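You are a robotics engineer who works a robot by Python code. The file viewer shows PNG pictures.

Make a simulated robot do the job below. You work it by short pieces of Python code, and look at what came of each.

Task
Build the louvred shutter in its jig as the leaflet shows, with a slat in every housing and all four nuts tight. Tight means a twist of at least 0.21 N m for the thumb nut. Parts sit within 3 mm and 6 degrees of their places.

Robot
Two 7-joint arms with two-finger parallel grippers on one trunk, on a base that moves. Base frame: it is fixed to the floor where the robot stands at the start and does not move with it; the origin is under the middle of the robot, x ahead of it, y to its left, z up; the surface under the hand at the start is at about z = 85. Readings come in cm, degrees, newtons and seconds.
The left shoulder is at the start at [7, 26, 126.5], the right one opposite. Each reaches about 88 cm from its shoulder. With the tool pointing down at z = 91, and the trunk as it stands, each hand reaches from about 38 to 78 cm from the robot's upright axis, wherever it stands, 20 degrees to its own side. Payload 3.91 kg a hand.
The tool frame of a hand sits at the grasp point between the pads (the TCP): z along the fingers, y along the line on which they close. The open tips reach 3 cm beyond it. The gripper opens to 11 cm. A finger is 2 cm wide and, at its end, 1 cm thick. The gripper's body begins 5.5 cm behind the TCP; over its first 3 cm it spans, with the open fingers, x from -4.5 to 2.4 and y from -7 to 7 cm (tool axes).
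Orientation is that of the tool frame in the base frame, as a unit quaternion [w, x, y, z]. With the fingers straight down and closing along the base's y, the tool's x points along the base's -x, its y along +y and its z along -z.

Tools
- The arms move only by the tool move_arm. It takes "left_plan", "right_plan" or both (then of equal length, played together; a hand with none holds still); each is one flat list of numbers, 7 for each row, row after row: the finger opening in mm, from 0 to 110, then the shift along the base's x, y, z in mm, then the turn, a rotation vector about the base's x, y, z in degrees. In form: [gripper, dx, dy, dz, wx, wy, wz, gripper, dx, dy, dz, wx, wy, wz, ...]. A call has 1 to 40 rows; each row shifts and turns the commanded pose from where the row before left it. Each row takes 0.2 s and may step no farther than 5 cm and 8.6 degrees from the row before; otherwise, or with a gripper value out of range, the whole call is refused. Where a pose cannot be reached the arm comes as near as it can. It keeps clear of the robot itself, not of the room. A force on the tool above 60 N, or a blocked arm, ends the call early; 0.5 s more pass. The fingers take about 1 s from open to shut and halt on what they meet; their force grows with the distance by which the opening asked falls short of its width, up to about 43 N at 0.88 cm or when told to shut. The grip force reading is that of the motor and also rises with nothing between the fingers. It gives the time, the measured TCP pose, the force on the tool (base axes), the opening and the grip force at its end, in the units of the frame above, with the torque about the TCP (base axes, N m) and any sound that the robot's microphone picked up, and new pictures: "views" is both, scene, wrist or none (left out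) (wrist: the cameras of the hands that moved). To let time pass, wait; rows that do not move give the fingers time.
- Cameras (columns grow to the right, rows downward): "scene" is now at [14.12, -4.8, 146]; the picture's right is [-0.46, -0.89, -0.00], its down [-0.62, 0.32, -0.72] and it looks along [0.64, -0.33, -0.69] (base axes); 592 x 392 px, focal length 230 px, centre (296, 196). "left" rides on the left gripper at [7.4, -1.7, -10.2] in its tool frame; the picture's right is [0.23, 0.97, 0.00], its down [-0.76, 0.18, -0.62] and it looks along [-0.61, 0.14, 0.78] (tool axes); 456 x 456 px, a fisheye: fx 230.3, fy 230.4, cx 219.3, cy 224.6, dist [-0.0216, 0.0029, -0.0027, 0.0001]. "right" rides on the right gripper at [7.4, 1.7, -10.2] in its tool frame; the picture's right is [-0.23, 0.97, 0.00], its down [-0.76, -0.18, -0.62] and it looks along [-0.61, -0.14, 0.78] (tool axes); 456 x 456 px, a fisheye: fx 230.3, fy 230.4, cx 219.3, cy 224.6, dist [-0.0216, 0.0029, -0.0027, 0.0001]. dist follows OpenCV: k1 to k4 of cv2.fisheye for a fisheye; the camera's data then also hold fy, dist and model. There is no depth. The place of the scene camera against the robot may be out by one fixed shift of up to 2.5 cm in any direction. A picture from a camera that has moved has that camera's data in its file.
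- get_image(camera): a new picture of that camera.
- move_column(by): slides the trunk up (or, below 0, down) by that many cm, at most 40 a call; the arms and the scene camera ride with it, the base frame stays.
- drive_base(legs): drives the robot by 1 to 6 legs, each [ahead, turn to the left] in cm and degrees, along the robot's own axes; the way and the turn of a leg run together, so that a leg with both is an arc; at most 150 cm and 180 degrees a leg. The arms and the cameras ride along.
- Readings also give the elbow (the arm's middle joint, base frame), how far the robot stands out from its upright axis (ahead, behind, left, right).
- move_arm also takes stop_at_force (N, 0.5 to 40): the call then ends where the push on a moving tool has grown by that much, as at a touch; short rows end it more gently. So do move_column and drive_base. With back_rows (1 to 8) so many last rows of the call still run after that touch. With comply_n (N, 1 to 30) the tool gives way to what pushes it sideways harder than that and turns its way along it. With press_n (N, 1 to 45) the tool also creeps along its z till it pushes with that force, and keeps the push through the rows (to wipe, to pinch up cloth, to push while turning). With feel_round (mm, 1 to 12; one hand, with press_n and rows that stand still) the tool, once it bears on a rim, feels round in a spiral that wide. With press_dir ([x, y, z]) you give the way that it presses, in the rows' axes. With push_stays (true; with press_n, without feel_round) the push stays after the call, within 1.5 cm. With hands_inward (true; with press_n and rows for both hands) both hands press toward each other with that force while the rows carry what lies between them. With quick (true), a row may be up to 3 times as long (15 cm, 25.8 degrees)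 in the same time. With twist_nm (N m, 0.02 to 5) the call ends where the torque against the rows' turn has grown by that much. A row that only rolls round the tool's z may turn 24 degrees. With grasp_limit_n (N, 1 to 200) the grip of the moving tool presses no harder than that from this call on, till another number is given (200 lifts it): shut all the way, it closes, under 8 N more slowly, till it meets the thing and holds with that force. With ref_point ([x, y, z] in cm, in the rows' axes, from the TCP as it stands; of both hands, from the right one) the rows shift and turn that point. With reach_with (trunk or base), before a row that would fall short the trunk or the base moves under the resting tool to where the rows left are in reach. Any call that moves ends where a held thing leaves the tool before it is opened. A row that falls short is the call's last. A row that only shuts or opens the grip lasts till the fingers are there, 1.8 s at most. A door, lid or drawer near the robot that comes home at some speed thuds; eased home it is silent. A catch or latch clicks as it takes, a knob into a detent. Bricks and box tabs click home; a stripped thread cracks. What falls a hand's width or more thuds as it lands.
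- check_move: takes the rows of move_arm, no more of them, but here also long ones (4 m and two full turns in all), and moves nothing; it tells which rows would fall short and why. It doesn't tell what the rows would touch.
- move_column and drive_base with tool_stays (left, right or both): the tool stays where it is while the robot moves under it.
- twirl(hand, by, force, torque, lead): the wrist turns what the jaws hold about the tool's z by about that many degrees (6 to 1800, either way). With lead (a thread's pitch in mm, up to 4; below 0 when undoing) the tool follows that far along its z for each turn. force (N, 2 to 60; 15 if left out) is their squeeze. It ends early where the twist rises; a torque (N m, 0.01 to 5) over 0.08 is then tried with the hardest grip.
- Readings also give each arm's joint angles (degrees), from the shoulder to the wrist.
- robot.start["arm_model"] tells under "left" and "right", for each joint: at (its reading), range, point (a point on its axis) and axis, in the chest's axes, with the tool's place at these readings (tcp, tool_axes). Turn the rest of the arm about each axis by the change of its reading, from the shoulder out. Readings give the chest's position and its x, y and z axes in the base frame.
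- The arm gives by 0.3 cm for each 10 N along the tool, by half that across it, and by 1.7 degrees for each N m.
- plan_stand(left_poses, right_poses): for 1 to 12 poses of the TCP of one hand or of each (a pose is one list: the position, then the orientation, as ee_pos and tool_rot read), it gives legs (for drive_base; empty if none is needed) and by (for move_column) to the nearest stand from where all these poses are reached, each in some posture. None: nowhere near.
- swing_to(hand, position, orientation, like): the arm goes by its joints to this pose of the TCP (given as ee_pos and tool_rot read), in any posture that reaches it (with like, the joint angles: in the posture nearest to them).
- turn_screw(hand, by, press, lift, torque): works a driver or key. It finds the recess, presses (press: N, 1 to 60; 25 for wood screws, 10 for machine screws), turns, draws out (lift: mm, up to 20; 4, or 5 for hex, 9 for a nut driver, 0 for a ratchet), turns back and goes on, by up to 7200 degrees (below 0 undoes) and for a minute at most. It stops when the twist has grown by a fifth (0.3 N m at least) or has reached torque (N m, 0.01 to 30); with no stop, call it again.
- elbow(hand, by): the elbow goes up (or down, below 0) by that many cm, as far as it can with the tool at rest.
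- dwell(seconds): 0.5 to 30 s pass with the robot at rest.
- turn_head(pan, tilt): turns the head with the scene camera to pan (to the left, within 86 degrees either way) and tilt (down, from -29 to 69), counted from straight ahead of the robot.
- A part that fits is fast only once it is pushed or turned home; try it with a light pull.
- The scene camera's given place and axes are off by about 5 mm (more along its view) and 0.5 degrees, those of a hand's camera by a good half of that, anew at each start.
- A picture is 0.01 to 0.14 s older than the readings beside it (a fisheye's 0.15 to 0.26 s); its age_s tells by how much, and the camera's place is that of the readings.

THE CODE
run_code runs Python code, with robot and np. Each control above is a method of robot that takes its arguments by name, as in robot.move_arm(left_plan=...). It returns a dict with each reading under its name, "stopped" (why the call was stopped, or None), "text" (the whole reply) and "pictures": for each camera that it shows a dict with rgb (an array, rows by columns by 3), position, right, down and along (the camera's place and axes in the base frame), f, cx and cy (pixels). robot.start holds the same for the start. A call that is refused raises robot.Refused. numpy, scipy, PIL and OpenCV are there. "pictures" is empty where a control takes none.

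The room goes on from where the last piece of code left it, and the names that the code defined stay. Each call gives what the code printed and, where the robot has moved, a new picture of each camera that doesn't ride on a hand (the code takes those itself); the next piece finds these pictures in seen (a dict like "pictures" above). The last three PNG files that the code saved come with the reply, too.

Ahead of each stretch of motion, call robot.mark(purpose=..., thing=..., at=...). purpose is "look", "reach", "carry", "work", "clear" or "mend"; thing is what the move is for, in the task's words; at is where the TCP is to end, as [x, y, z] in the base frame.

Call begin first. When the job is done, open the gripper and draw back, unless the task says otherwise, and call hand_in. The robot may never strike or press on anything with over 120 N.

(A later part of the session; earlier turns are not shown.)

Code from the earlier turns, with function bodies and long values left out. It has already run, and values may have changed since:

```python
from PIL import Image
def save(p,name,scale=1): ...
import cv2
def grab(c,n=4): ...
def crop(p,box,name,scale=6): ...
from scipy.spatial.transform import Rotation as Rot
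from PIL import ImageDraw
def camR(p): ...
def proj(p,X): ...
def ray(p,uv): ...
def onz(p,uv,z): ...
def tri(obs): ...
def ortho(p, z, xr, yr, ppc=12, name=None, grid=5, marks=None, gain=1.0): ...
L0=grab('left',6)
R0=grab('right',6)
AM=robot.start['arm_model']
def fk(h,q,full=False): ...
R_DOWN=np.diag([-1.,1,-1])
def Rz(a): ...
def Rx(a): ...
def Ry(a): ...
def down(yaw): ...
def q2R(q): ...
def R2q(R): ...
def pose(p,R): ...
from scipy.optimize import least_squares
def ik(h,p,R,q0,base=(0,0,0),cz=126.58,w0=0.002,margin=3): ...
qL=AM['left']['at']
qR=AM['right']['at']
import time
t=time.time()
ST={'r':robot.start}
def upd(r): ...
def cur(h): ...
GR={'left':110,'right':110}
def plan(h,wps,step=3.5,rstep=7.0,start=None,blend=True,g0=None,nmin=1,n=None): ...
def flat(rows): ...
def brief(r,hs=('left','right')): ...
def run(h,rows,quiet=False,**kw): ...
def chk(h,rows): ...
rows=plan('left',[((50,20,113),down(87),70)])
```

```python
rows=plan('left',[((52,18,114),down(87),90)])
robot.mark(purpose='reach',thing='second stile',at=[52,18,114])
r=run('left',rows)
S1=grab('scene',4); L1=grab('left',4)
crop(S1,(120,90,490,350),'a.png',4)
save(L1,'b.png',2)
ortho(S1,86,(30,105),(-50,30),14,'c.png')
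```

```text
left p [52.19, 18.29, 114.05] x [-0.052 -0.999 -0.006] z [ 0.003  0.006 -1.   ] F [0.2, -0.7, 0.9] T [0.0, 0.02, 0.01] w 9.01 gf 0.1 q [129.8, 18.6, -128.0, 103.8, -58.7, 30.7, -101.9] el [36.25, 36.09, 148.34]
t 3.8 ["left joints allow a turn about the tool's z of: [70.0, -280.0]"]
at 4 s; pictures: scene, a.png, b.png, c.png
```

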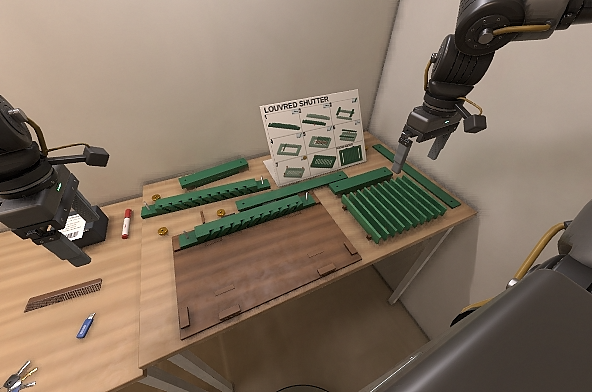

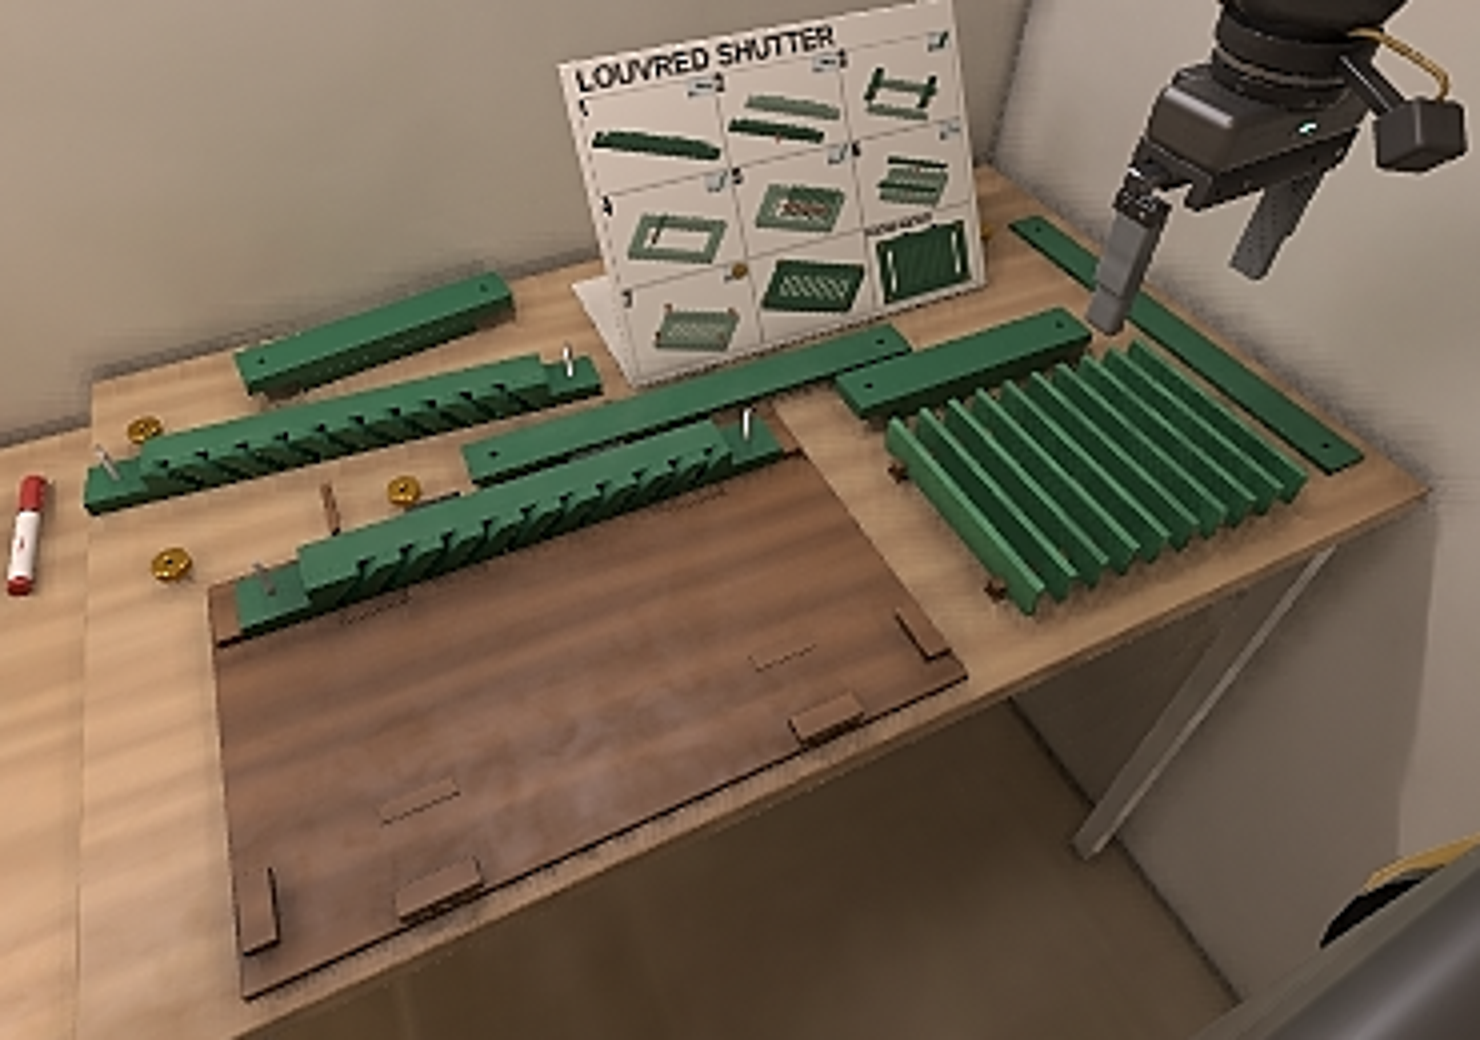

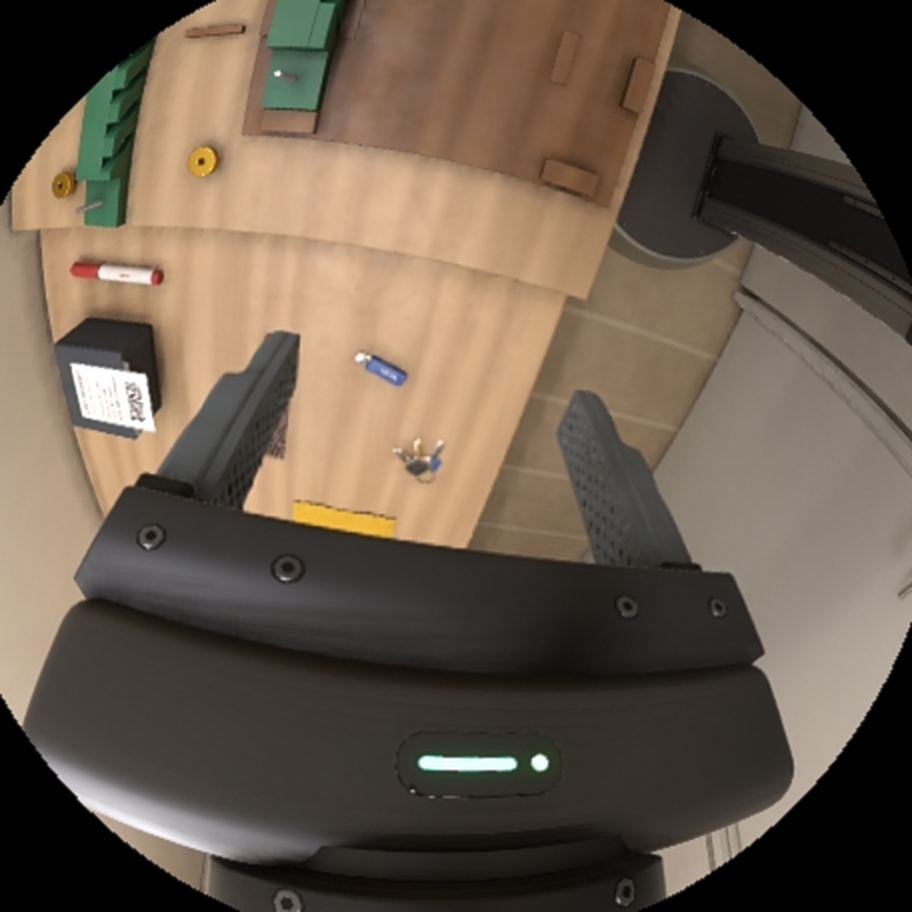

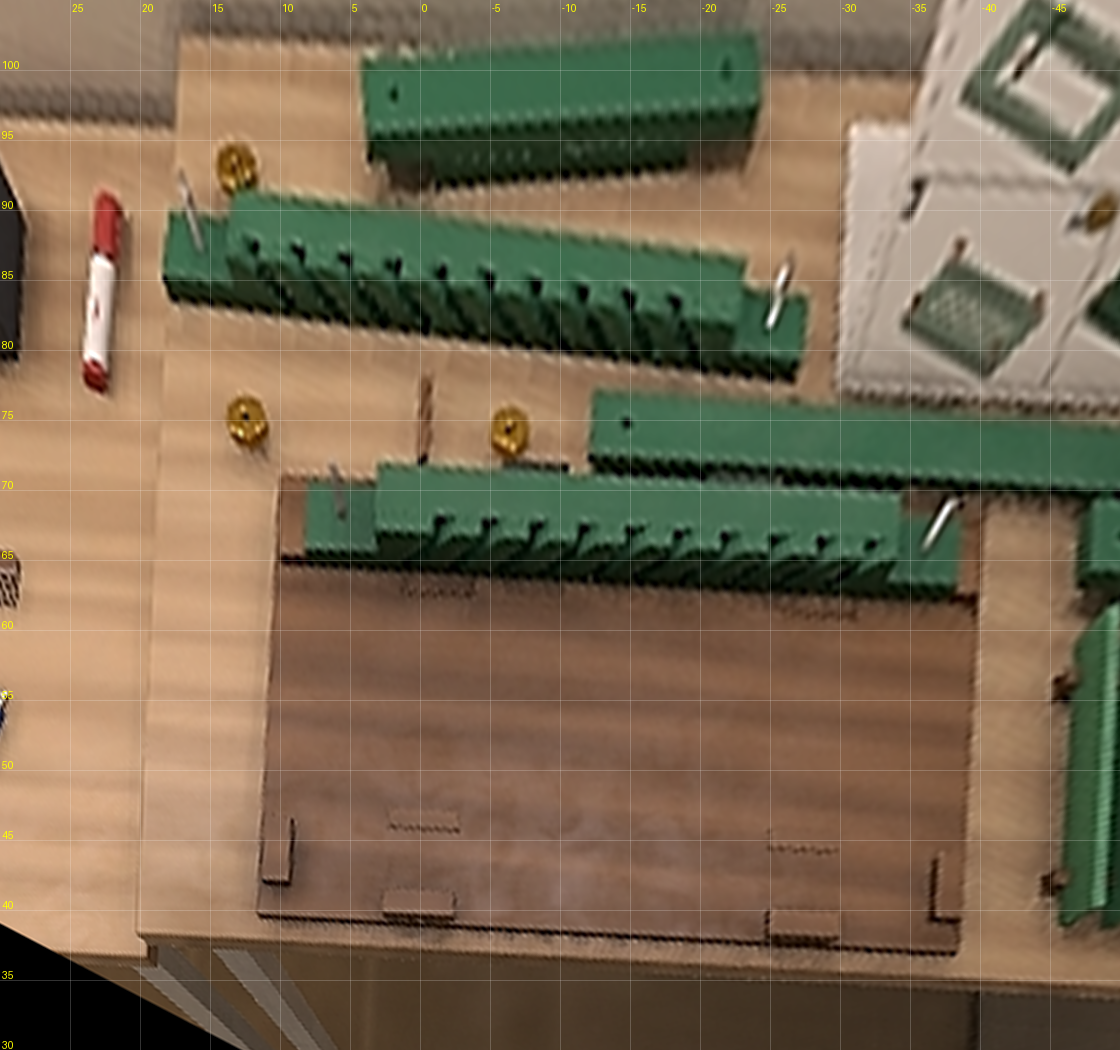

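```python
def zoom(p,box,name,scale=8,step=10,pts=None,gain=1.0,gamma=1.0,lines=None):
    x0,y0,x1,y1=box
    a=p['rgb'].astype(float)
    if gain!=1 or gamma!=1: a=255*np.clip(a*gain/255,0,1)**gamma
    im=Image.fromarray(a.astype(np.uint8)).crop(box); im=im.resize((int(im.width*scale),int(im.height*scale)),Image.BICUBIC)
    d=ImageDraw.Draw(im,'RGBA')
    f=lambda u,v:((u-x0+.5)*scale,(v-y0+.5)*scale)
    if step:
        for u in range(int(np.ceil(x0/step)*step),x1,step):
            X=f(u,0)[0]; d.line([(X,0),(X,8)],fill=(255,255,0,255)); d.text((X+2,8),str(u),fill=(255,255,0,255))
        for v in range(int(np.ceil(y0/step)*step),y1,step):
            Y=f(0,v)[1]; d.line([(0,Y),(8,Y)],fill=(255,255,0,255)); d.text((10,Y-5),str(v),fill=(255,255,0,255))
    if pts is not None:
        for u,v in pts:
            X,Y=f(u,v); d.line([(X-6,Y),(X+6,Y)],fill=(255,0,0,255)); d.line([(X,Y-6),(X,Y+6)],fill=(255,0,0,255))
    if lines is not None:
        for ln in lines:
            d.line([f(u,v) for u,v in ln],fill=(255,0,0,200))
    if name: im.save(name)
    return im
def zp(box,scale,X,Y): return (box[0]+X/scale-.5, box[1]+Y/scale-.5)
h=lambda X,Y:(X/2-.5,Y/2-.5)
print('column',tri([(L0,h(437,13)),(L1,h(720,138))]),tri([(L0,h(545,38)),(L1,h(697,217))]))
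print('jig corner NL',tri([(L0,h(576,346)),(L1,h(609,208))]))
print('jig corner NR',tri([(L0,h(88,246)),(R0,h(562,153))]))
zoom(L1,(0,0,170,130),'a.png',8)
zoom(L1,(230,0,360,160),'b.png',7)
zoom(R0,(260,60,456,270),'c.png',6)
```

```text
column (array([ -4.72205759, -10.68582678,  26.63022514]), [array([ 1.6, -0.3]), array([-0.2, -1.3])]) (array([-5.1573534 , 10.54095872, 26.34988701]), [array([ 0.6, -0.1]), array([-0.1, -0.5])])
jig corner NL (array([38.9275031 , 12.89566412, 85.39950898]), [array([ 0.8, -0. ]), array([-0.2, -0.9])])
jig corner NR (array([ 35.94080762, -37.21294155,  86.0213666 ]), [array([-0.3, -2.3]), array([1.1, 2.5])])
at 4 s; pictures: a.png, b.png, c.png
```

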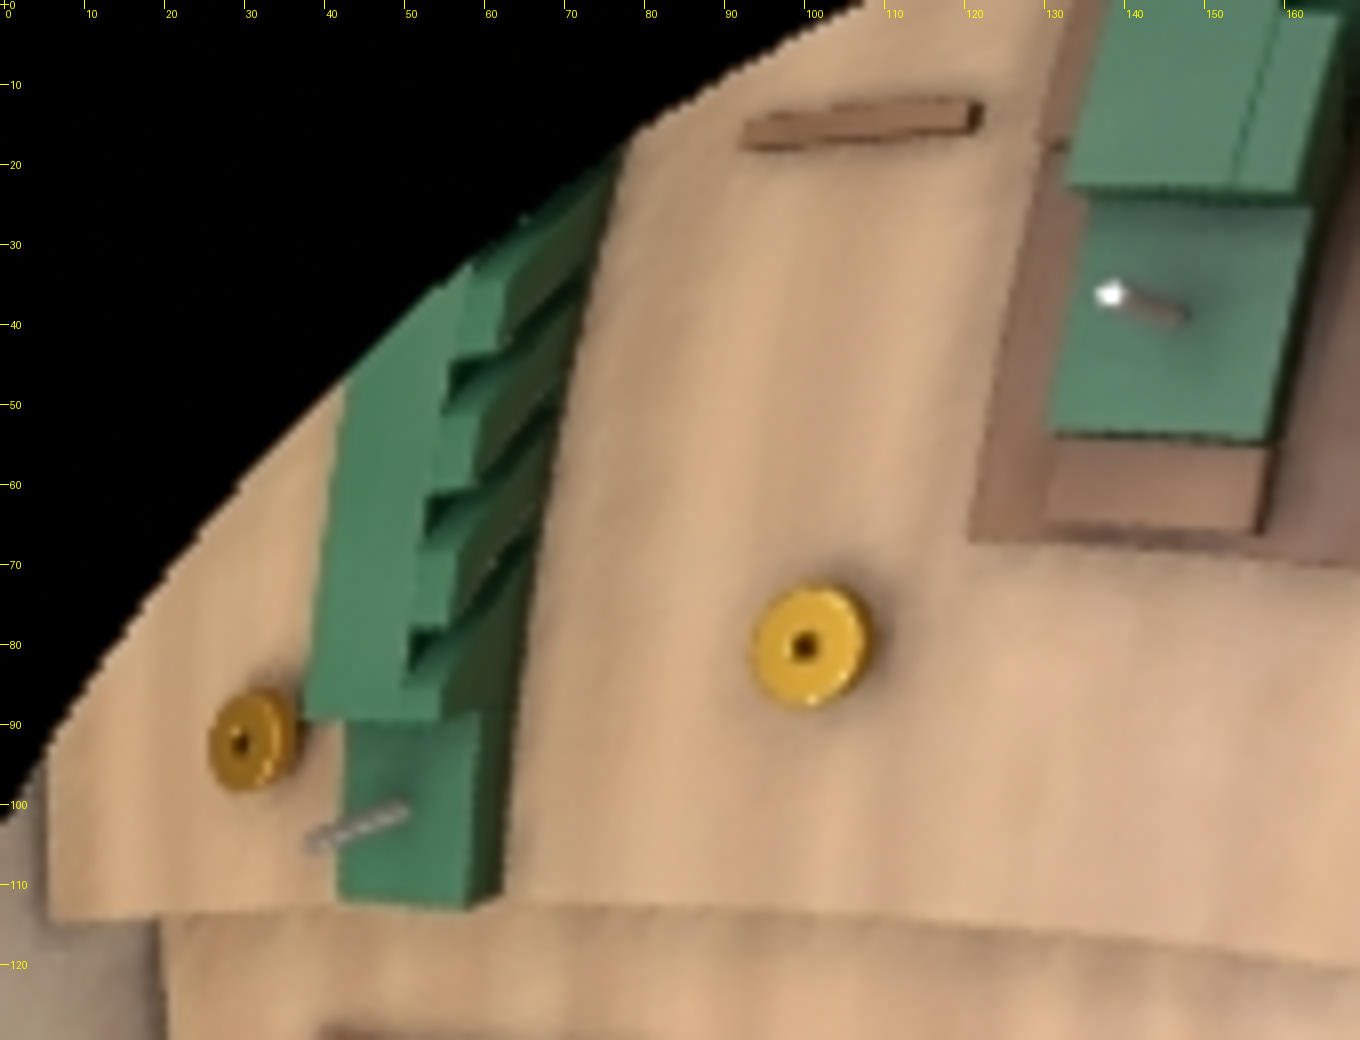

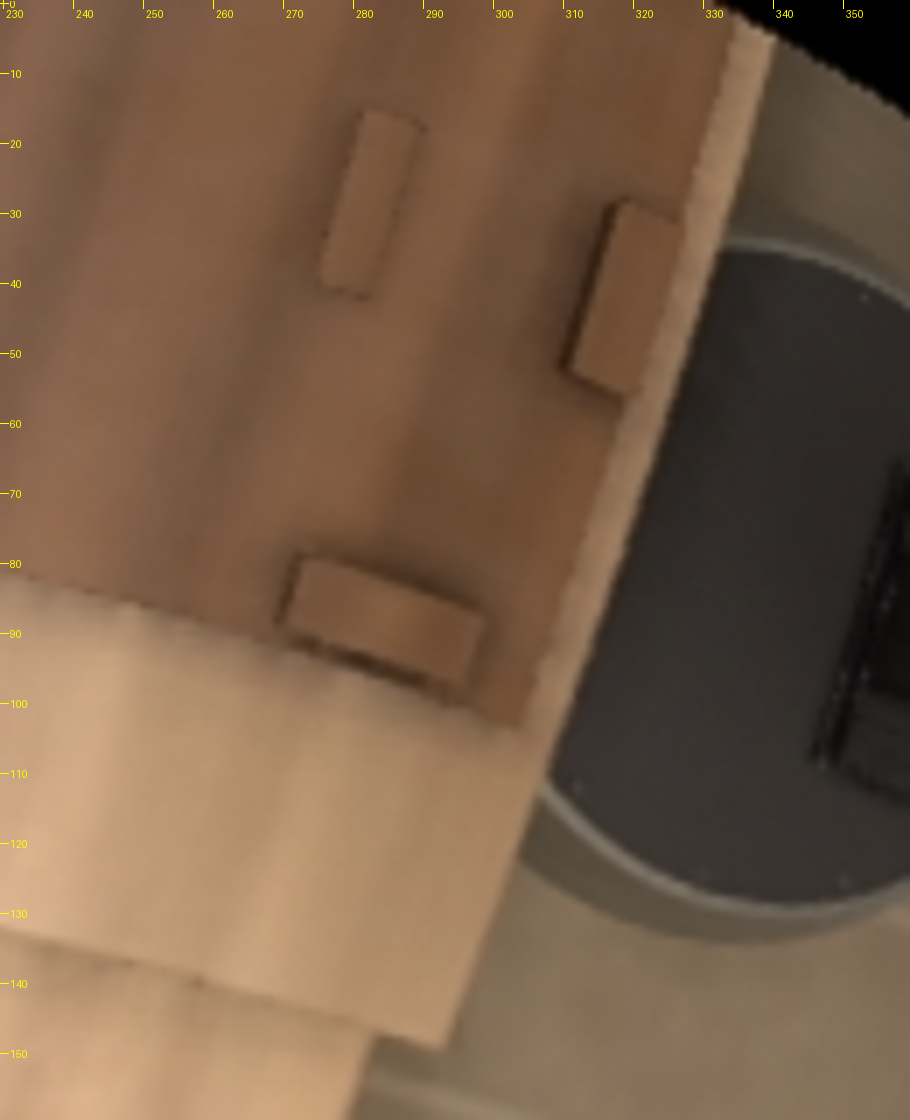

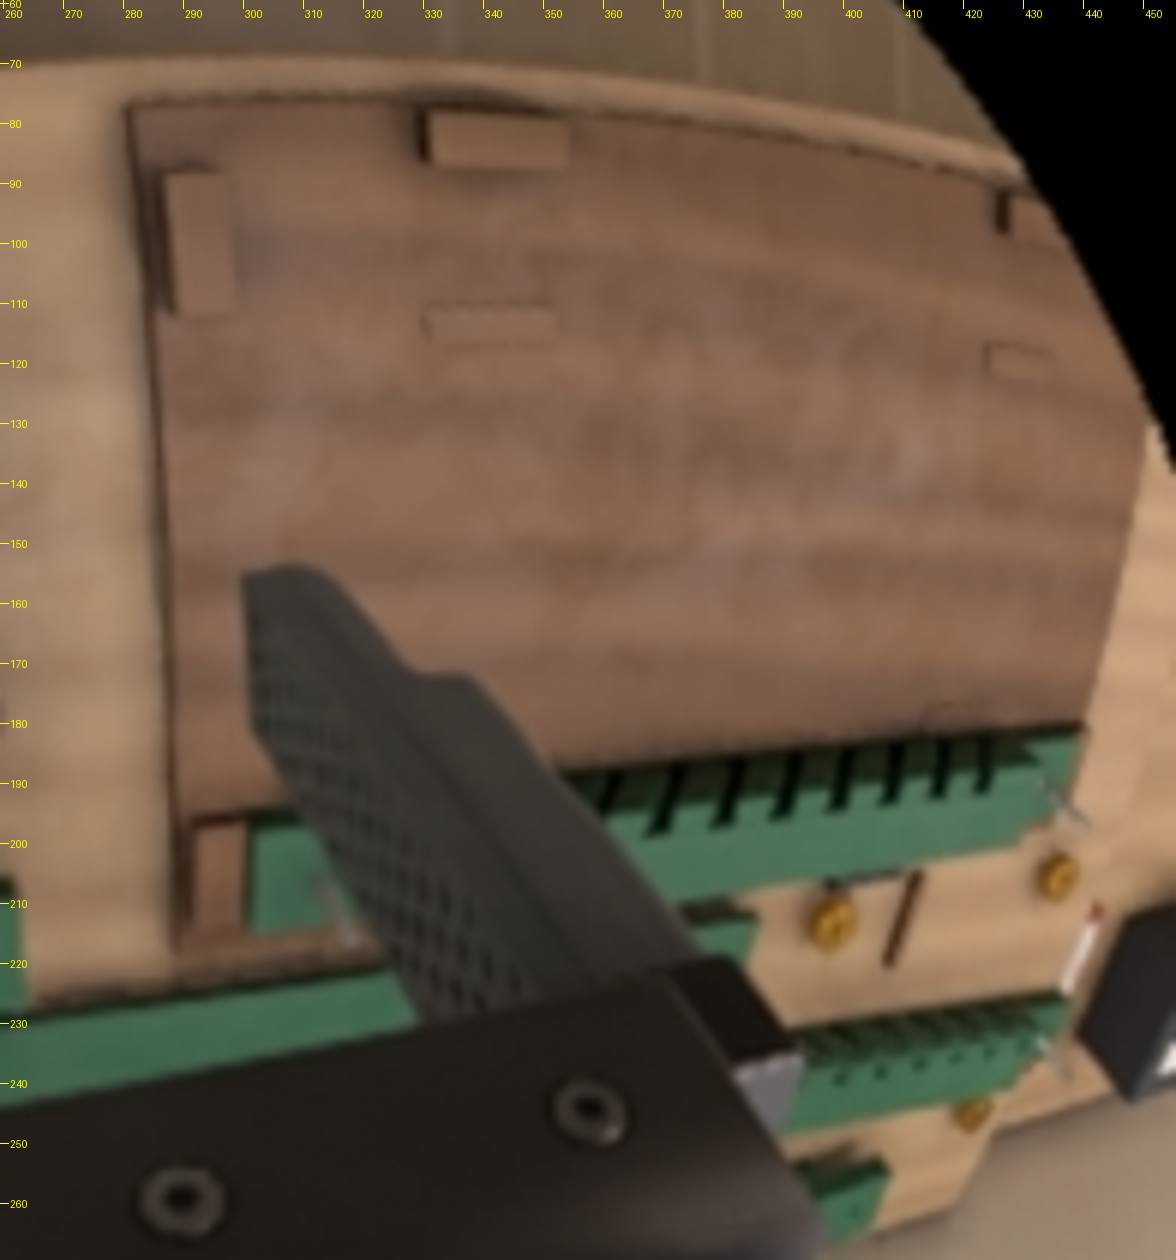

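```python
print('left legs floor',onz(L0,h(502,222),0),onz(L0,h(532,232),0))
print('right leg floor',onz(L0,h(160,163),0), onz(S1,(391,303),0))
print('wall floor',[np.round(onz(R0,h(*u),0),1) for u in [(250,0),(268,100),(292,182)]])
qL=ST['r']['left_joint angles']
pl,Rl,pts=fk('left',qL,True); print(pl,pts[3])
for s in [(1,1,-1,1,-1,1,-1),(1,1,1,1,1,1,1),(1,1,-1,1,1,1,1)]:
    q=np.array(qL)*s; p_,R_,pts=fk('right',q,True); print(s,np.round(p_),np.round(pts[3]),np.round(R_[:,2],2))
rng=np.random.default_rng(0)
def allik(h,p,R,base,cz,n=25):
    out=[]; rg=np.array(AM[h]['range'])
    for i in range(n):
        q0=rng.uniform(rg[:,0],rg[:,1]); q,e,el=ik(h,p,R,q0,base,cz)
        if e<0.1: out.append((q,el))
    return sorted(out,key=lambda a:-a[1][2])
A=(15,-14,0)
for nm,p,R in [('place first',(53,-2,91),Rx(45)@down(177)),('place last',(52,-32,91),Rx(45)@down(177)),('pick 1',(48,-45,92),down(177)),('pick 10',(47,-73,92),down(177))]:
    print(nm)
    for q,el in allik('right',p,R,A,130,30): print('   ',np.round(q),np.round(el))
```

```text
left legs floor [41.41138585 17.04412963  0.        ] [41.82376476 25.65259187  0.        ]
right leg floor [ 36.92354573 -82.73684557   0.        ] [ 36.76425747 -82.69973253   0.        ]
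wall floor [array([-27.6, -83.9,   0. ]), array([  6.2, -87. ,   0. ]), array([ 31.9, -87.6,   0. ])]
[ 52.21295322  18.31159821 -12.44316393] [36.35631037 35.80199851 21.99286592]
(1, 1, -1, 1, -1, 1, -1) [ 44. -48. -19.] [ 35. -40.  21.] [ 0.11  0.39 -0.92]
(1, 1, 1, 1, 1, 1, 1) [ 52. -18. -12.] [ 36. -36.  22.] [ 0. -0. -1.]
(1, 1, -1, 1, 1, 1, 1) [ 17. -72.   1.] [ 35. -40.  21.] [-0.86 -0.47 -0.21]
place first
    [  92.   -7. -144.  105.    9.  -18.    7.] [ 59. -34. 129.]
    [  92.   -7. -144.  105.    9.  -18.    7.] [ 59. -34. 129.]
    [  77.    7. -118.  105.  -17.  -19.   -7.] [ 59. -42. 120.]
    [ 60.  12. -94. 104. -37. -23. -18.] [ 55. -45. 111.]
    [ 59.  12. -92. 104. -39. -23. -19.] [ 54. -45. 110.]
    [ 50.  11. -79. 103. -49. -26. -24.] [ 51. -44. 106.]
    [ 43.   9. -69. 102. -58. -30. -29.] [ 49. -43. 103.]
    [ 40.   8. -64. 101. -62. -31. -31.] [ 47. -43. 102.]
    [ 38.   7. -60. 101. -65. -33. -32.] [ 47. -42. 101.]
    [ 37.   7. -58. 101. -66. -34. -33.] [ 46. -42. 101.]
    [ 34.   5. -54. 100. -70. -35. -35.] [ 45. -41. 100.]
    [ 33.   4. -52. 100. -72. -36. -36.] [ 44. -40.  99.]
    [ 31.   2. -48.  99. -75. -38. -37.] [ 43. -39.  98.]
    [ 30.   2. -46.  99. -77. -39. -38.] [ 43. -39.  98.]
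    [ 27.  -1. -41.  98. -81. -42. -40.] [ 41. -37.  97.]
    [ 27.  -1. -41.  98. -81. -42. -40.] [ 41. -37.  97.]
place last
    [  90.   47. -144.  121.   -1.   -0.  -33.] [ 49. -66. 127.]
    [  83.   52. -131.  121.  -11.   -0.  -35.] [ 47. -68. 125.]
    [  75.   55. -119.  121.  -20.   -0.  -37.] [ 45. -69. 122.]
    [  73.   56. -114.  121.  -22.   -1.  -37.] [ 44. -70. 122.]
    [  64.   57. -102.  120.  -30.   -1.  -38.] [ 42. -70. 119.]
    [ 56.  58. -90. 120. -36.  -2. -39.] [ 41. -70. 117.]
    [ 43.  56. -70. 120. -47.  -3. -41.] [ 39. -70. 113.]
    [ 24.  48. -38. 119. -69.  -6. -44.] [ 35. -67. 106.]
    [ 18.  41. -24. 118. -81.  -8. -46.] [ 34. -64. 103.]
pick 1
    [102. -16. 144. 135.  43. -24. -10.] [ 59. -31. 135.]
    [101. -16. 144. 135.  43. -24. -10.] [ 59. -31. 135.]
    [ 102.   40. -144.  135.  -48.  -24.   -5.] [ 52. -63. 134.]
    [ 102.   40. -144.  135.  -48.  -24.   -5.] [ 52. -63. 134.]
    [ 102.   40. -144.  135.  -48.  -24.   -5.] [ 52. -63. 134.]
    [ 98. -20. 137. 135.  51. -24. -11.] [ 58. -29. 133.]
    [ 98. -20. 137. 135.  51. -24. -11.] [ 58. -29. 133.]
    [ 98. -20. 137. 135.  51. -24. -11.] [ 58. -29. 133.]
    [ 98. -20. 137. 135.  51. -24. -11.] [ 58. -29. 133.]
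    [ 98. -20. 137. 135.  51. -24. -11.] [ 58. -29. 133.]
    [  87.   49. -119.  136.  -68.  -23.   -5.] [ 49. -67. 127.]
    [  87.   49. -119.  136.  -69.  -23.   -5.] [ 49. -67. 127.]
    [  86.   50. -117.  136.  -70.  -23.   -4.] [ 48. -67. 127.]
    [  75.   52. -100.  136.  -81.  -22.   -4.] [ 47. -68. 123.]
    [  75.   52. -100.  136.  -81.  -22.   -4.] [ 47. -68. 123.]
    [  75.   52. -100.  136.  -81.  -22.   -4.] [ 47. -68. 123.]
    [  75.   52. -100.  136.  -81.  -22.   -4.] [ 47. -68. 123.]
    [  75.   52. -100.  136.  -81.  -22.   -4.] [ 47. -68. 123.]
pick 10
    [-55. 132. -26. 108.  -1.   4. -50.] [ 43. -69. 142.]
    [-58. 136. -30. 108.   6.   4. -48.] [ 46. -67. 142.]
    [117.  38. 144. 108.  18.   3. -44.] [ 49. -65. 141.]
    [117.  38. 144. 108.  18.   3. -44.] [ 49. -65. 141.]
    [-45. 115. -12. 108. -29.   2. -60.] [ 35. -75. 139.]
    [105.  27. 132. 107.  40.   0. -36.] [ 54. -59. 137.]
    [-45.  98.  10. 106. -55.  -3. -68.] [ 28. -77. 132.]
    [-63.  94.  35. 105. -63.  -5. -70.] [ 27. -78. 130.]
    [ 91.  19. 117. 105.  63.  -6. -29.] [ 57. -55. 129.]
    [  92.   88. -117.  105.  -65.   -6.  -71.] [ 26. -78. 129.]
    [  86.   88. -111.  105.  -66.   -6.  -71.] [ 26. -78. 129.]
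    [ 86.  16. 111. 104.  72.  -9. -27.] [ 57. -53. 126.]
    [  5.  85. -24. 104. -73.  -9. -73.] [ 25. -78. 126.]
    [ 80.  15. 104. 103.  81. -12. -25.] [ 57. -52. 123.]
    [ -5.  80.  -6. 103. -81. -12. -75.] [ 24. -77. 123.]
at 4 s; pictures: none, as the robot has not moved
```

```python
def fam(h,p,R,base,cz):
    best=None
    for q7 in (-100,0,100):
        q,e,el=ik(h,p,R,[105,25,-130,95,-55,10,q7],base,cz)
        if best is None or e<best[1]-0.02: best=(q,e,el)
    return best
tasks=[('left','stile pick',(81,-4.5,89),down(83)),('left','stile place',(41,-13,89),down(267)),('left','rail2 pick',(93,-9.5,89),down(94)),('left','rail2 place',(54,7,90),down(177)),
('left','nut far',(89,13,88),down(180)),('left','nut near',(42,8,92),down(180)),('left','strip near',(41,-13,92),down(87)),
('right','rail1 pick',(63,-59,89),down(87)),('right','rail1 place',(52,-34,90),down(177)),('right','slat1',(48,-45,92),down(177)),('right','slat10',(47,-73,92),down(177)),
('right','pl1',(53,-2,91),Rx(45)@down(177)),('right','pl10',(52,-32,91),Rx(45)@down(177)),('right','strip2',(59,-81,88),down(177)),('right','strip near',(41,-13,92),down(87)),('right','strip near',(41,-13,92),down(267)),('right','nut',(81,-77,88),down(180)),('right','nut near',(40,-33,92),down(180))]
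for base in [(16,-12,0)]:
  for cz in [118,126.6,138]:
    print(base,cz)
    for h_,nm,p,R in tasks:
        q,e,el=fam(h_,p,R,base,cz); print('   %s %-12s'%(h_[0],nm),np.round(q),round(e,1),np.round(el))
```

```text
(16, -12, 0) 118
   l stile pick   [ 103.   -7. -140.   56.  -50.   38. -115.] 0.0 [ 60.   7. 124.]
   l stile place  [ 109.  -18. -111.  132.  -58.   -4.  143.] 0.0 [ 56.  -1. 128.]
   l rail2 pick   [ 76. -18.  -4.  10.  -0. -80. 113.] 4.0 [ 59.   2. 113.]
   l rail2 place  [ 113.   22. -127.  134.  -55.   -3.   11.] 0.0 [ 57.  26. 130.]
   l nut far      [  92.    0. -144.   24.  -59.   48.  -52.] 1.3 [ 61.  12. 117.]
   l nut near     [ 123.    7. -144.  141.  -33.    3.   22.] 6.3 [ 56.  17. 136.]
   l strip near   [ 114.  -17. -108.  134.  -56.    0.  -35.] 0.0 [ 56.   0. 132.]
   r rail1 pick   [ 108.   61. -124.  102.  -71.    5.   43.] 0.0 [ 43. -70. 123.]
   r rail1 place  [ 115.   25. -133.  140.  -52.   -7.   16.] 0.0 [ 56. -52. 131.]
   r slat1        [ 125.   47. -144.  141.  -55.    0.   -6.] 2.3 [ 46. -65. 132.]
   r slat10       [ 134.   86. -144.  102.  -81.    3.  -72.] 4.8 [ 28. -76. 120.]
   r pl1          [  85.   12. -102.  120.  -35.  -20.    7.] 0.0 [ 60. -43. 114.]
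   r pl10         [ 100.   62. -126.  135.  -26.    4.  -23.] 0.0 [ 43. -70. 120.]
   r strip2       [ 113.   70. -138.   68.  -68.   17.  -89.] 0.0 [ 38. -73. 122.]
   r strip near   [ 119.  -17. -113.  138.  -49.   -2.  151.] 0.0 [ 55. -24. 134.]
   r strip near   [ 115.  -15. -110.  138.  -55.   -1.  -29.] 0.0 [ 56. -25. 132.]
   r nut          [  89.   34. -144.   18.  -55.   47.  -86.] 3.6 [ 55. -58. 115.]
   r nut near     [ 121.    9. -144.  141.  -34.    5.   21.] 7.8 [ 56. -42. 135.]
(16, -12, 0) 126.6
   l stile pick   [  93.  -10. -144.   48.  -46.   35. -116.] 0.0 [ 60.   6. 126.]
   l stile place  [  89.  -17. -117.  125.  -68.  -15.  136.] 0.0 [ 58.   0. 125.]
   l rail2 pick   [ 69. -17.  -6.  10.  -0. -71. 113.] 5.3 [ 58.   2. 117.]
   l rail2 place  [  98.   22. -128.  127.  -57.  -14.    6.] 0.0 [ 59.  26. 130.]
   l nut far      [  83.    0. -144.   20.  -51.   44.  -49.] 2.0 [ 60.  12. 119.]
   l nut near     [ 104.    8. -144.  141.  -41.  -20.   24.] 3.5 [ 60.  18. 133.]
   l strip near   [  99.  -20. -117.  128.  -61.  -11.  -40.] 0.0 [ 58.  -1. 130.]
   r rail1 pick   [  94.   59. -121.   96.  -62.   -1.   40.] 0.0 [ 45. -69. 127.]
   r rail1 place  [  99.   26. -133.  132.  -54.  -18.   11.] 0.0 [ 58. -52. 130.]
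   r slat1        [ 108.   46. -144.  140.  -52.  -21.   -6.] 0.0 [ 50. -64. 133.]
   r slat10       [ 108.   92. -124.  105.  -74.   -5.  -75.] 0.0 [ 25. -76. 125.]
   r pl1          [  71.   13. -103.  112.  -32.  -23.   -8.] 0.0 [ 58. -44. 114.]
   r pl10         [  84.   59. -125.  126.  -19.    1.  -35.] 0.0 [ 44. -69. 123.]
   r strip2       [  97.   67. -136.   64.  -54.   19.  -85.] 0.0 [ 40. -72. 126.]
   r strip near   [  98.  -17. -118.  131.  -61.  -13.  146.] 0.0 [ 58. -24. 130.]
   r strip near   [  99.  -18. -119.  131.  -60.  -13.  -34.] 0.0 [ 58. -24. 131.]
   r nut          [  79.   33. -144.   14.  -41.   48.  -77.] 4.1 [ 55. -57. 118.]
   r nut near     [ 102.   10. -144.  141.  -42.  -19.   22.] 4.9 [ 60. -43. 132.]
(16, -12, 0) 138
   l stile pick   [ 60. -11. -22.   9. -34. -65. 135.] 0.0 [ 56.   6. 122.]
   l stile place  [  65.  -10. -117.  107.  -76.  -30.  117.] 0.0 [ 56.   5. 121.]
   l rail2 pick   [ 60. -16.  -9.  10.  -0. -58. 113.] 8.2 [ 56.   3. 123.]
   l rail2 place  [  79.   23. -126.  112.  -55.  -23.   -8.] 0.0 [ 58.  26. 130.]
   l nut far      [  71.    0. -144.   15.  -38.   37.  -43.] 4.2 [ 58.  12. 123.]
   l nut near     [  80.   15. -139.  133.  -54.  -41.   19.] 0.0 [ 59.  22. 129.]
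   l strip near   [  79.  -18. -128.  113.  -62.  -23.  -54.] 0.0 [ 57.   0. 129.]
   r rail1 pick   [  73.   54. -113.   82.  -53.   -5.   32.] 0.0 [ 46. -67. 130.]
   r rail1 place  [  79.   28. -128.  116.  -53.  -27.   -4.] 0.0 [ 57. -53. 130.]
   r slat1        [  85.   47. -137.  125.  -46.  -30.  -19.] 0.0 [ 50. -64. 133.]
   r slat10       [  93.   80. -141.   95.  -42.   -3.  -74.] 0.0 [ 31. -75. 136.]
   r pl1          [  56.   13. -103.   97.  -24.  -19.  -29.] 0.0 [ 54. -44. 116.]
   r pl10         [  65.   53. -120.  110.  -12.    3.  -46.] 0.0 [ 45. -67. 126.]
   r strip2       [  72.   58. -129.   48.  -38.   25.  -81.] 0.0 [ 43. -69. 129.]
   r strip near   [  72.  -10. -120.  116.  -74.  -27.  130.] 0.0 [ 57. -29. 125.]
   r strip near   [  79.  -15. -128.  117.  -62.  -25.  -48.] 0.0 [ 58. -26. 129.]
   r nut          [  66.   32. -144.   10.  -23.   43.  -63.] 6.2 [ 52. -56. 122.]
   r nut near     [  79.   14. -143.  136.  -52.  -45.   21.] 0.0 [ 59. -45. 129.]
at 4 s; pictures: none, as the robot has not moved
```

```python
tp=(46,-32,115)
q,e,el=fam('right',tp,down(87),(0.18,0.06,0),126.58); print(np.round(q),e,el)
q0=np.array(ST['r']['right_joint angles'])
for u in np.linspace(0,1,11):
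    p_,R_,pts=fk('right',q0+(q-q0)*u,True); print(round(u,1),np.round(p_+[0,0,126.6]),np.round(R_[:,2],2),np.round(pts[3]+[0,0,126.6]))
qRlike=q
rows=plan('right',[(tp,down(87),90)]); chk('right',rows)
rows=plan('right',[((45,-20,115),down(90),90),((37,10,100),Rx(45)@down(177))],step=10,rstep=20); chk('right',rows)
```

```text
[ 130.   44. -119.  118.  -78.   25.   72.] 0.003118337598173292 [ 30.30814749 -50.29629534 144.24832281]
0.0 [ 40. -49. 116.] [-0.  0. -1.] [ 17. -57. 146.]
0.1 [ 37. -53. 115.] [ 0.05  0.1  -0.99] [ 12. -60. 143.]
0.2 [ 35. -53. 112.] [ 0.09  0.22 -0.97] [  8. -62. 138.]
0.3 [ 35. -51. 109.] [ 0.11  0.36 -0.93] [  7. -63. 133.]
0.4 [ 36. -47. 106.] [ 0.1   0.48 -0.87] [  9. -64. 128.]
0.5 [ 38. -42. 105.] [ 0.06  0.55 -0.83] [ 13. -63. 125.]
0.6 [ 40. -37. 105.] [-0.01  0.57 -0.82] [ 19. -62. 124.]
0.7 [ 42. -33. 106.] [-0.07  0.52 -0.85] [ 24. -60. 126.]
0.8 [ 43. -30. 108.] [-0.1   0.4  -0.91] [ 28. -57. 130.]
0.9 [ 45. -30. 111.] [-0.08  0.22 -0.97] [ 30. -54. 137.]
1.0 [ 46. -32. 115.] [-0.  0. -1.] [ 30. -50. 144.]
check: every row is in reach
check: right hand would fall short: row 6, 7, 8, 9, 10, 11 (row 6: joint 1, 2, 5 at its end (1 is at the shoulder); short by 4.3 cm and 12.0 degrees; another posture of the arm reaches the last pose; with reach_with the robot looks for a place from which the rows are in reach)
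at 4 s; pictures: scene
```

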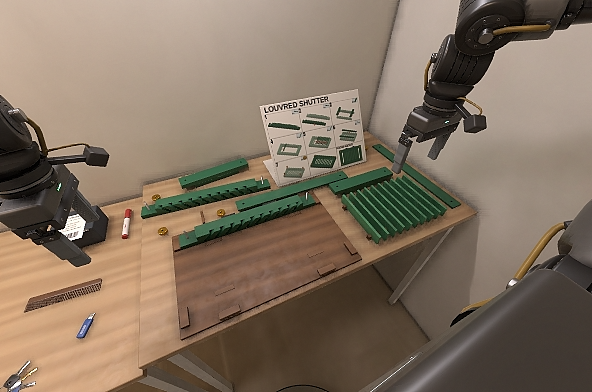

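```python
tp=(46,-32,111)
q,e,el=fam('right',tp,down(87),(0.18,0.06,0),126.58); print(np.round(q),e,el)
robot.mark(purpose='reach',thing='first rail',at=list(tp))
try:
    r=upd(robot.swing_to(hand='right',position=list(tp),orientation=R2q(down(87)),like=[float(v) for v in q]))
    brief(r); print(r['stands out'])
    R1=grab('right',4); save(R1,'a.png',2)
except robot.Refused as e: print('refused',e)
```

```text
[ 126.   45. -121.  119.  -74.   20.   74.] 0.00313064460732173 [ 31.42758861 -50.56137511 142.26602328]
left p [52.2, 18.25, 114.04] x [-0.052 -0.999 -0.006] z [ 0.003  0.006 -1.   ] F [0.6, -0.1, 0.5] T [0.01, -0.02, -0.05] w 9.01 gf 0.0 q [129.7, 18.6, -127.9, 103.8, -58.7, 30.6, -101.9] el [36.65, 35.59, 148.36]
right p [46.05, -31.99, 111.05] x [-0.057 -0.998 -0.   ] z [ 0.003 -0.    -1.   ] F [1.3, 0.0, -0.9] T [0.01, 0.0, 0.0] w 11.02 gf 0.1 q [123.4, 45.3, -116.4, 118.9, -77.4, 19.1, 73.6] el [31.56, -51.1, 140.92]
t 9.2 []
[58.3, 28.4, 43.1, 58.7]
at 9 s; pictures: scene, a.png
```

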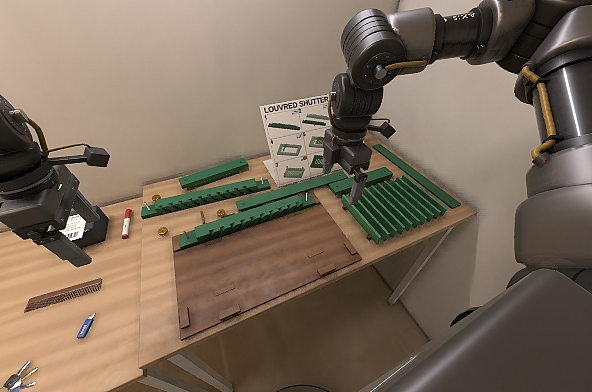

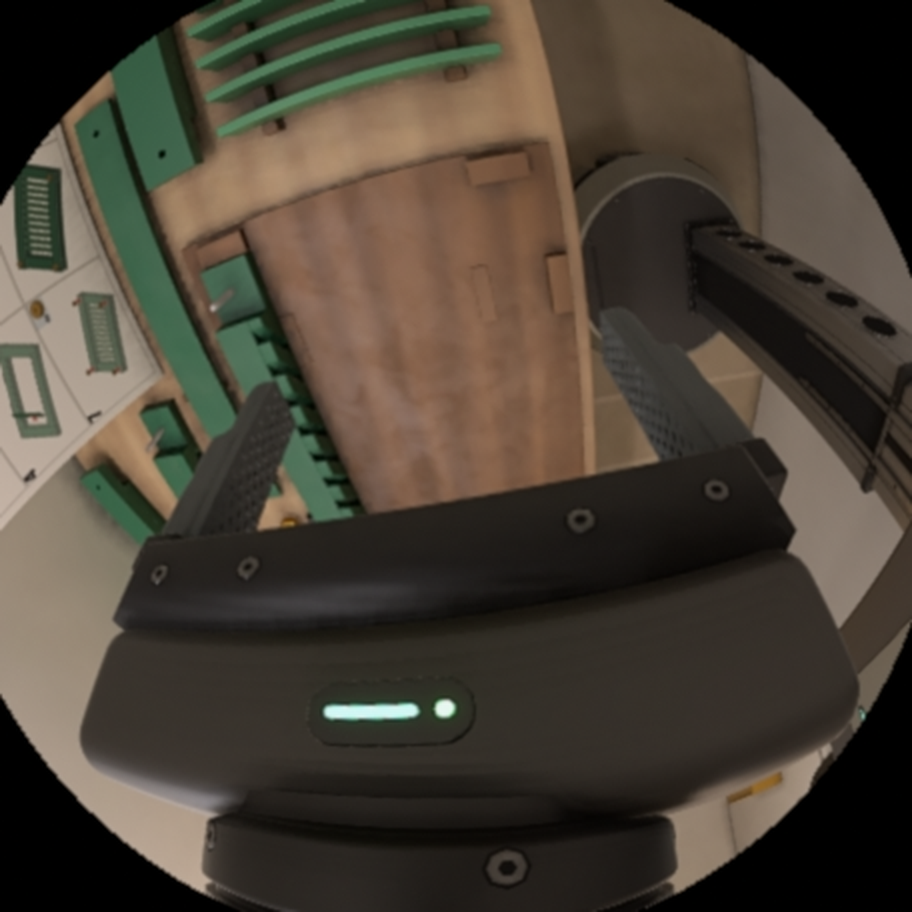

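```python
print(tri([(S1,(271.5,141.5)),(R1,h(30,475))]))
print(tri([(S1,(277,164.5)),(R1,h(95,417))]))
print(tri([(S1,(278.5,186)),(R1,h(162,375))]))
for x in (80,82,84,86): 
    d=ray(S1,(260,106)); print(S1['position']+d*(x-S1['position'][0])/d[0])
```

```text
(array([ 83.72585751, -31.13767065, 101.48386784]), [array([0. , 1.5]), array([-2.2,  1.5])])
(array([ 78.84422221, -30.79185266,  94.60270105]), [array([0.2, 1.1]), array([-1.8,  1.4])])
(array([ 75.23496382, -29.42237459,  87.3768719 ]), [array([0.4, 1. ]), array([-1.6,  1.4])])
[ 80.         -27.02618221 117.27229071]
[ 82.         -27.7023493  116.40172559]
[ 84.         -28.37851638 115.53116047]
[ 86.         -29.05468347 114.66059536]
at 9 s; pictures: none, as the robot has not moved
```

```python
robot.mark(purpose='reach',thing='second stile',at=[68.7,3.6,114])
r=upd(robot.drive_base(legs=[[0,-37],[20,0],[0,34.3]]))
brief(r); print(r['robot x, y, heading'],r['chest position'],r['stands out'])
S2=grab('scene',4); L2=grab('left',4); R2=grab('right',4)
save(S2,'a.png',2.5); save(L2,'b.png',2); save(R2,'c.png',2)
```

```text
left p [69.1, 3.61, 114.03] x [-0.089 -0.996 -0.001] z [-0.001  0.001 -1.   ] F [0.0, 0.2, -0.1] T [0.05, 0.0, -0.01] w 9.01 gf 0.1 q [129.7, 18.6, -127.8, 103.4, -58.9, 31.2, -102.3] el [53.79, 21.87, 148.37]
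right p [61.03, -46.23, 111.0] x [-0.086 -0.996 -0.003] z [ 0.     0.003 -1.   ] F [1.1, 0.2, -0.1] T [0.04, -0.02, 0.04] w 11.02 gf 0.0 q [124.4, 45.1, -117.8, 119.0, -76.3, 19.4, 73.2] el [45.92, -64.5, 141.25]
t 14.5 []
[16.06, -12.3, -2.0] [16.18, -12.6, 126.37] [58.3, 28.4, 43.1, 58.8]
at 14 s; pictures: scene, a.png, b.png, c.png
```

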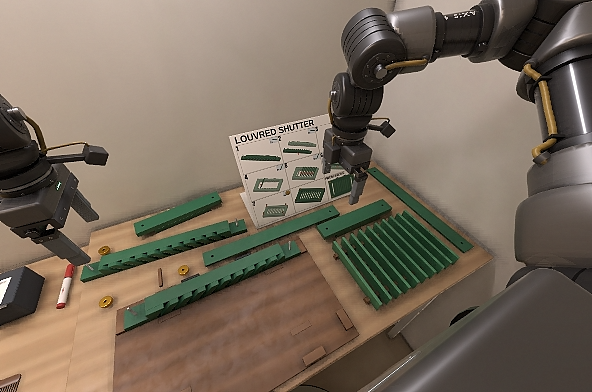

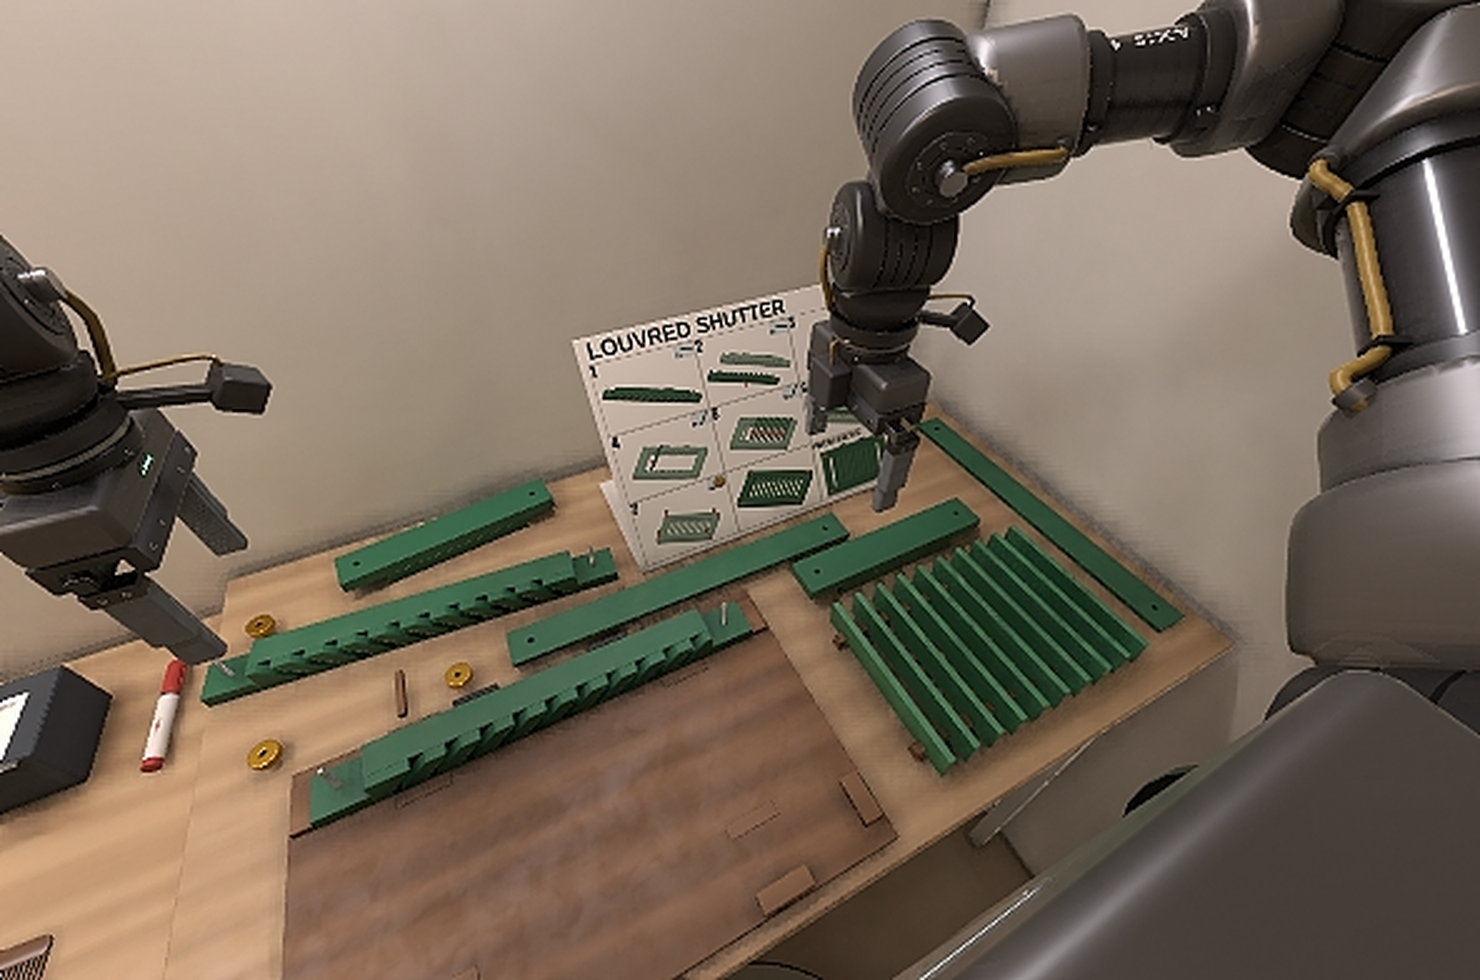

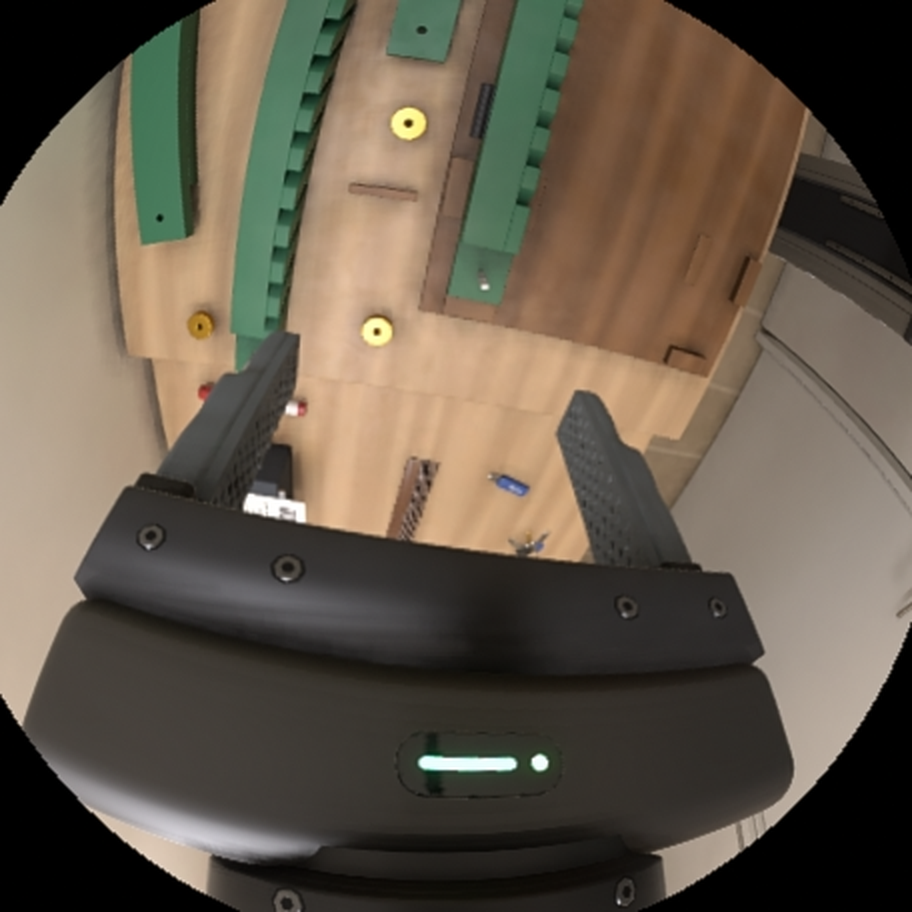

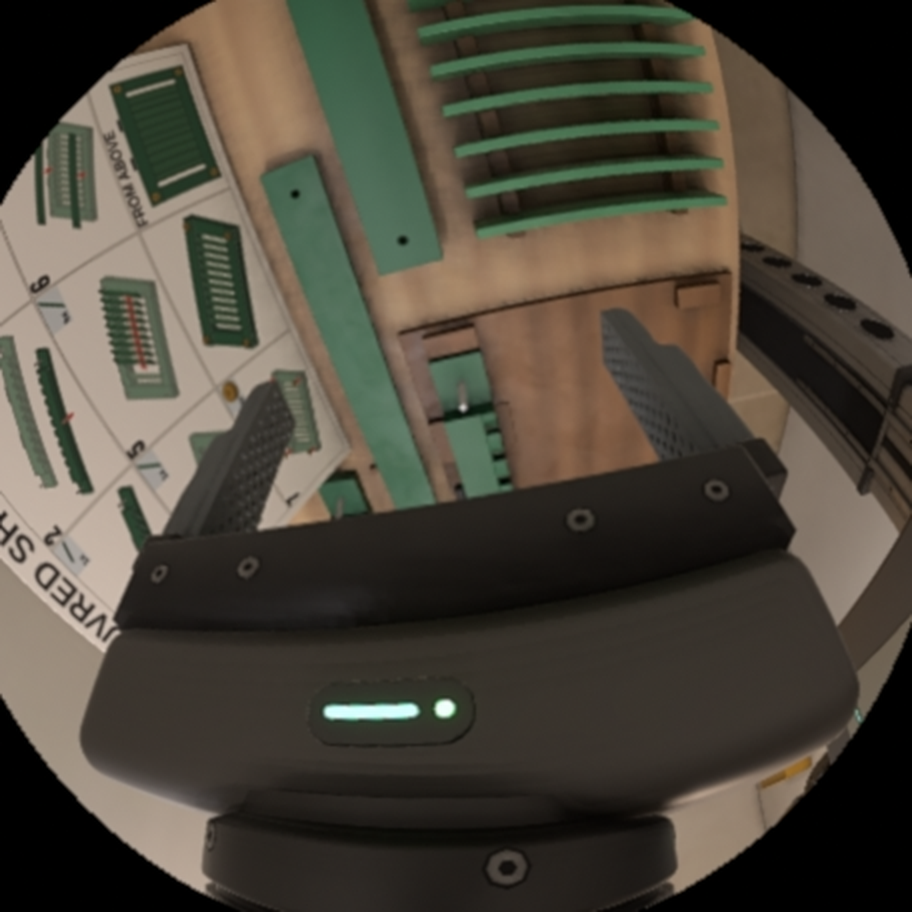

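```python
def planeview(p,O,U,V,w,hh,ppc,name=None,gamma=1):
    a=(np.arange(int(w*ppc))+.5)/ppc; b=(np.arange(int(hh*ppc))+.5)/ppc
    A_,B_=np.meshgrid(a,b)
    X=np.array(O)+A_[...,None]*np.array(U)+B_[...,None]*np.array(V)
    uv=proj(p,X).astype(np.float32)
    im=cv2.remap(p['rgb'],uv[...,0],uv[...,1],cv2.INTER_CUBIC)
    if gamma!=1: im=(255*(im/255.)**gamma).astype(np.uint8)
    if name: Image.fromarray(im).save(name)
    return im
U=np.array([-0.047,-1,0]); V=-np.array([np.sin(np.radians(27)),-0.02,np.cos(np.radians(27))])
O=np.array([74.5,-27.5,85])-V*34
planeview(R2,O,U,V,45,35,30,'a.png')
planeview(R1,O+V*10,U,V,32,25,36,'b.png')
```

```text
at 14 s; pictures: a.png, b.png
```

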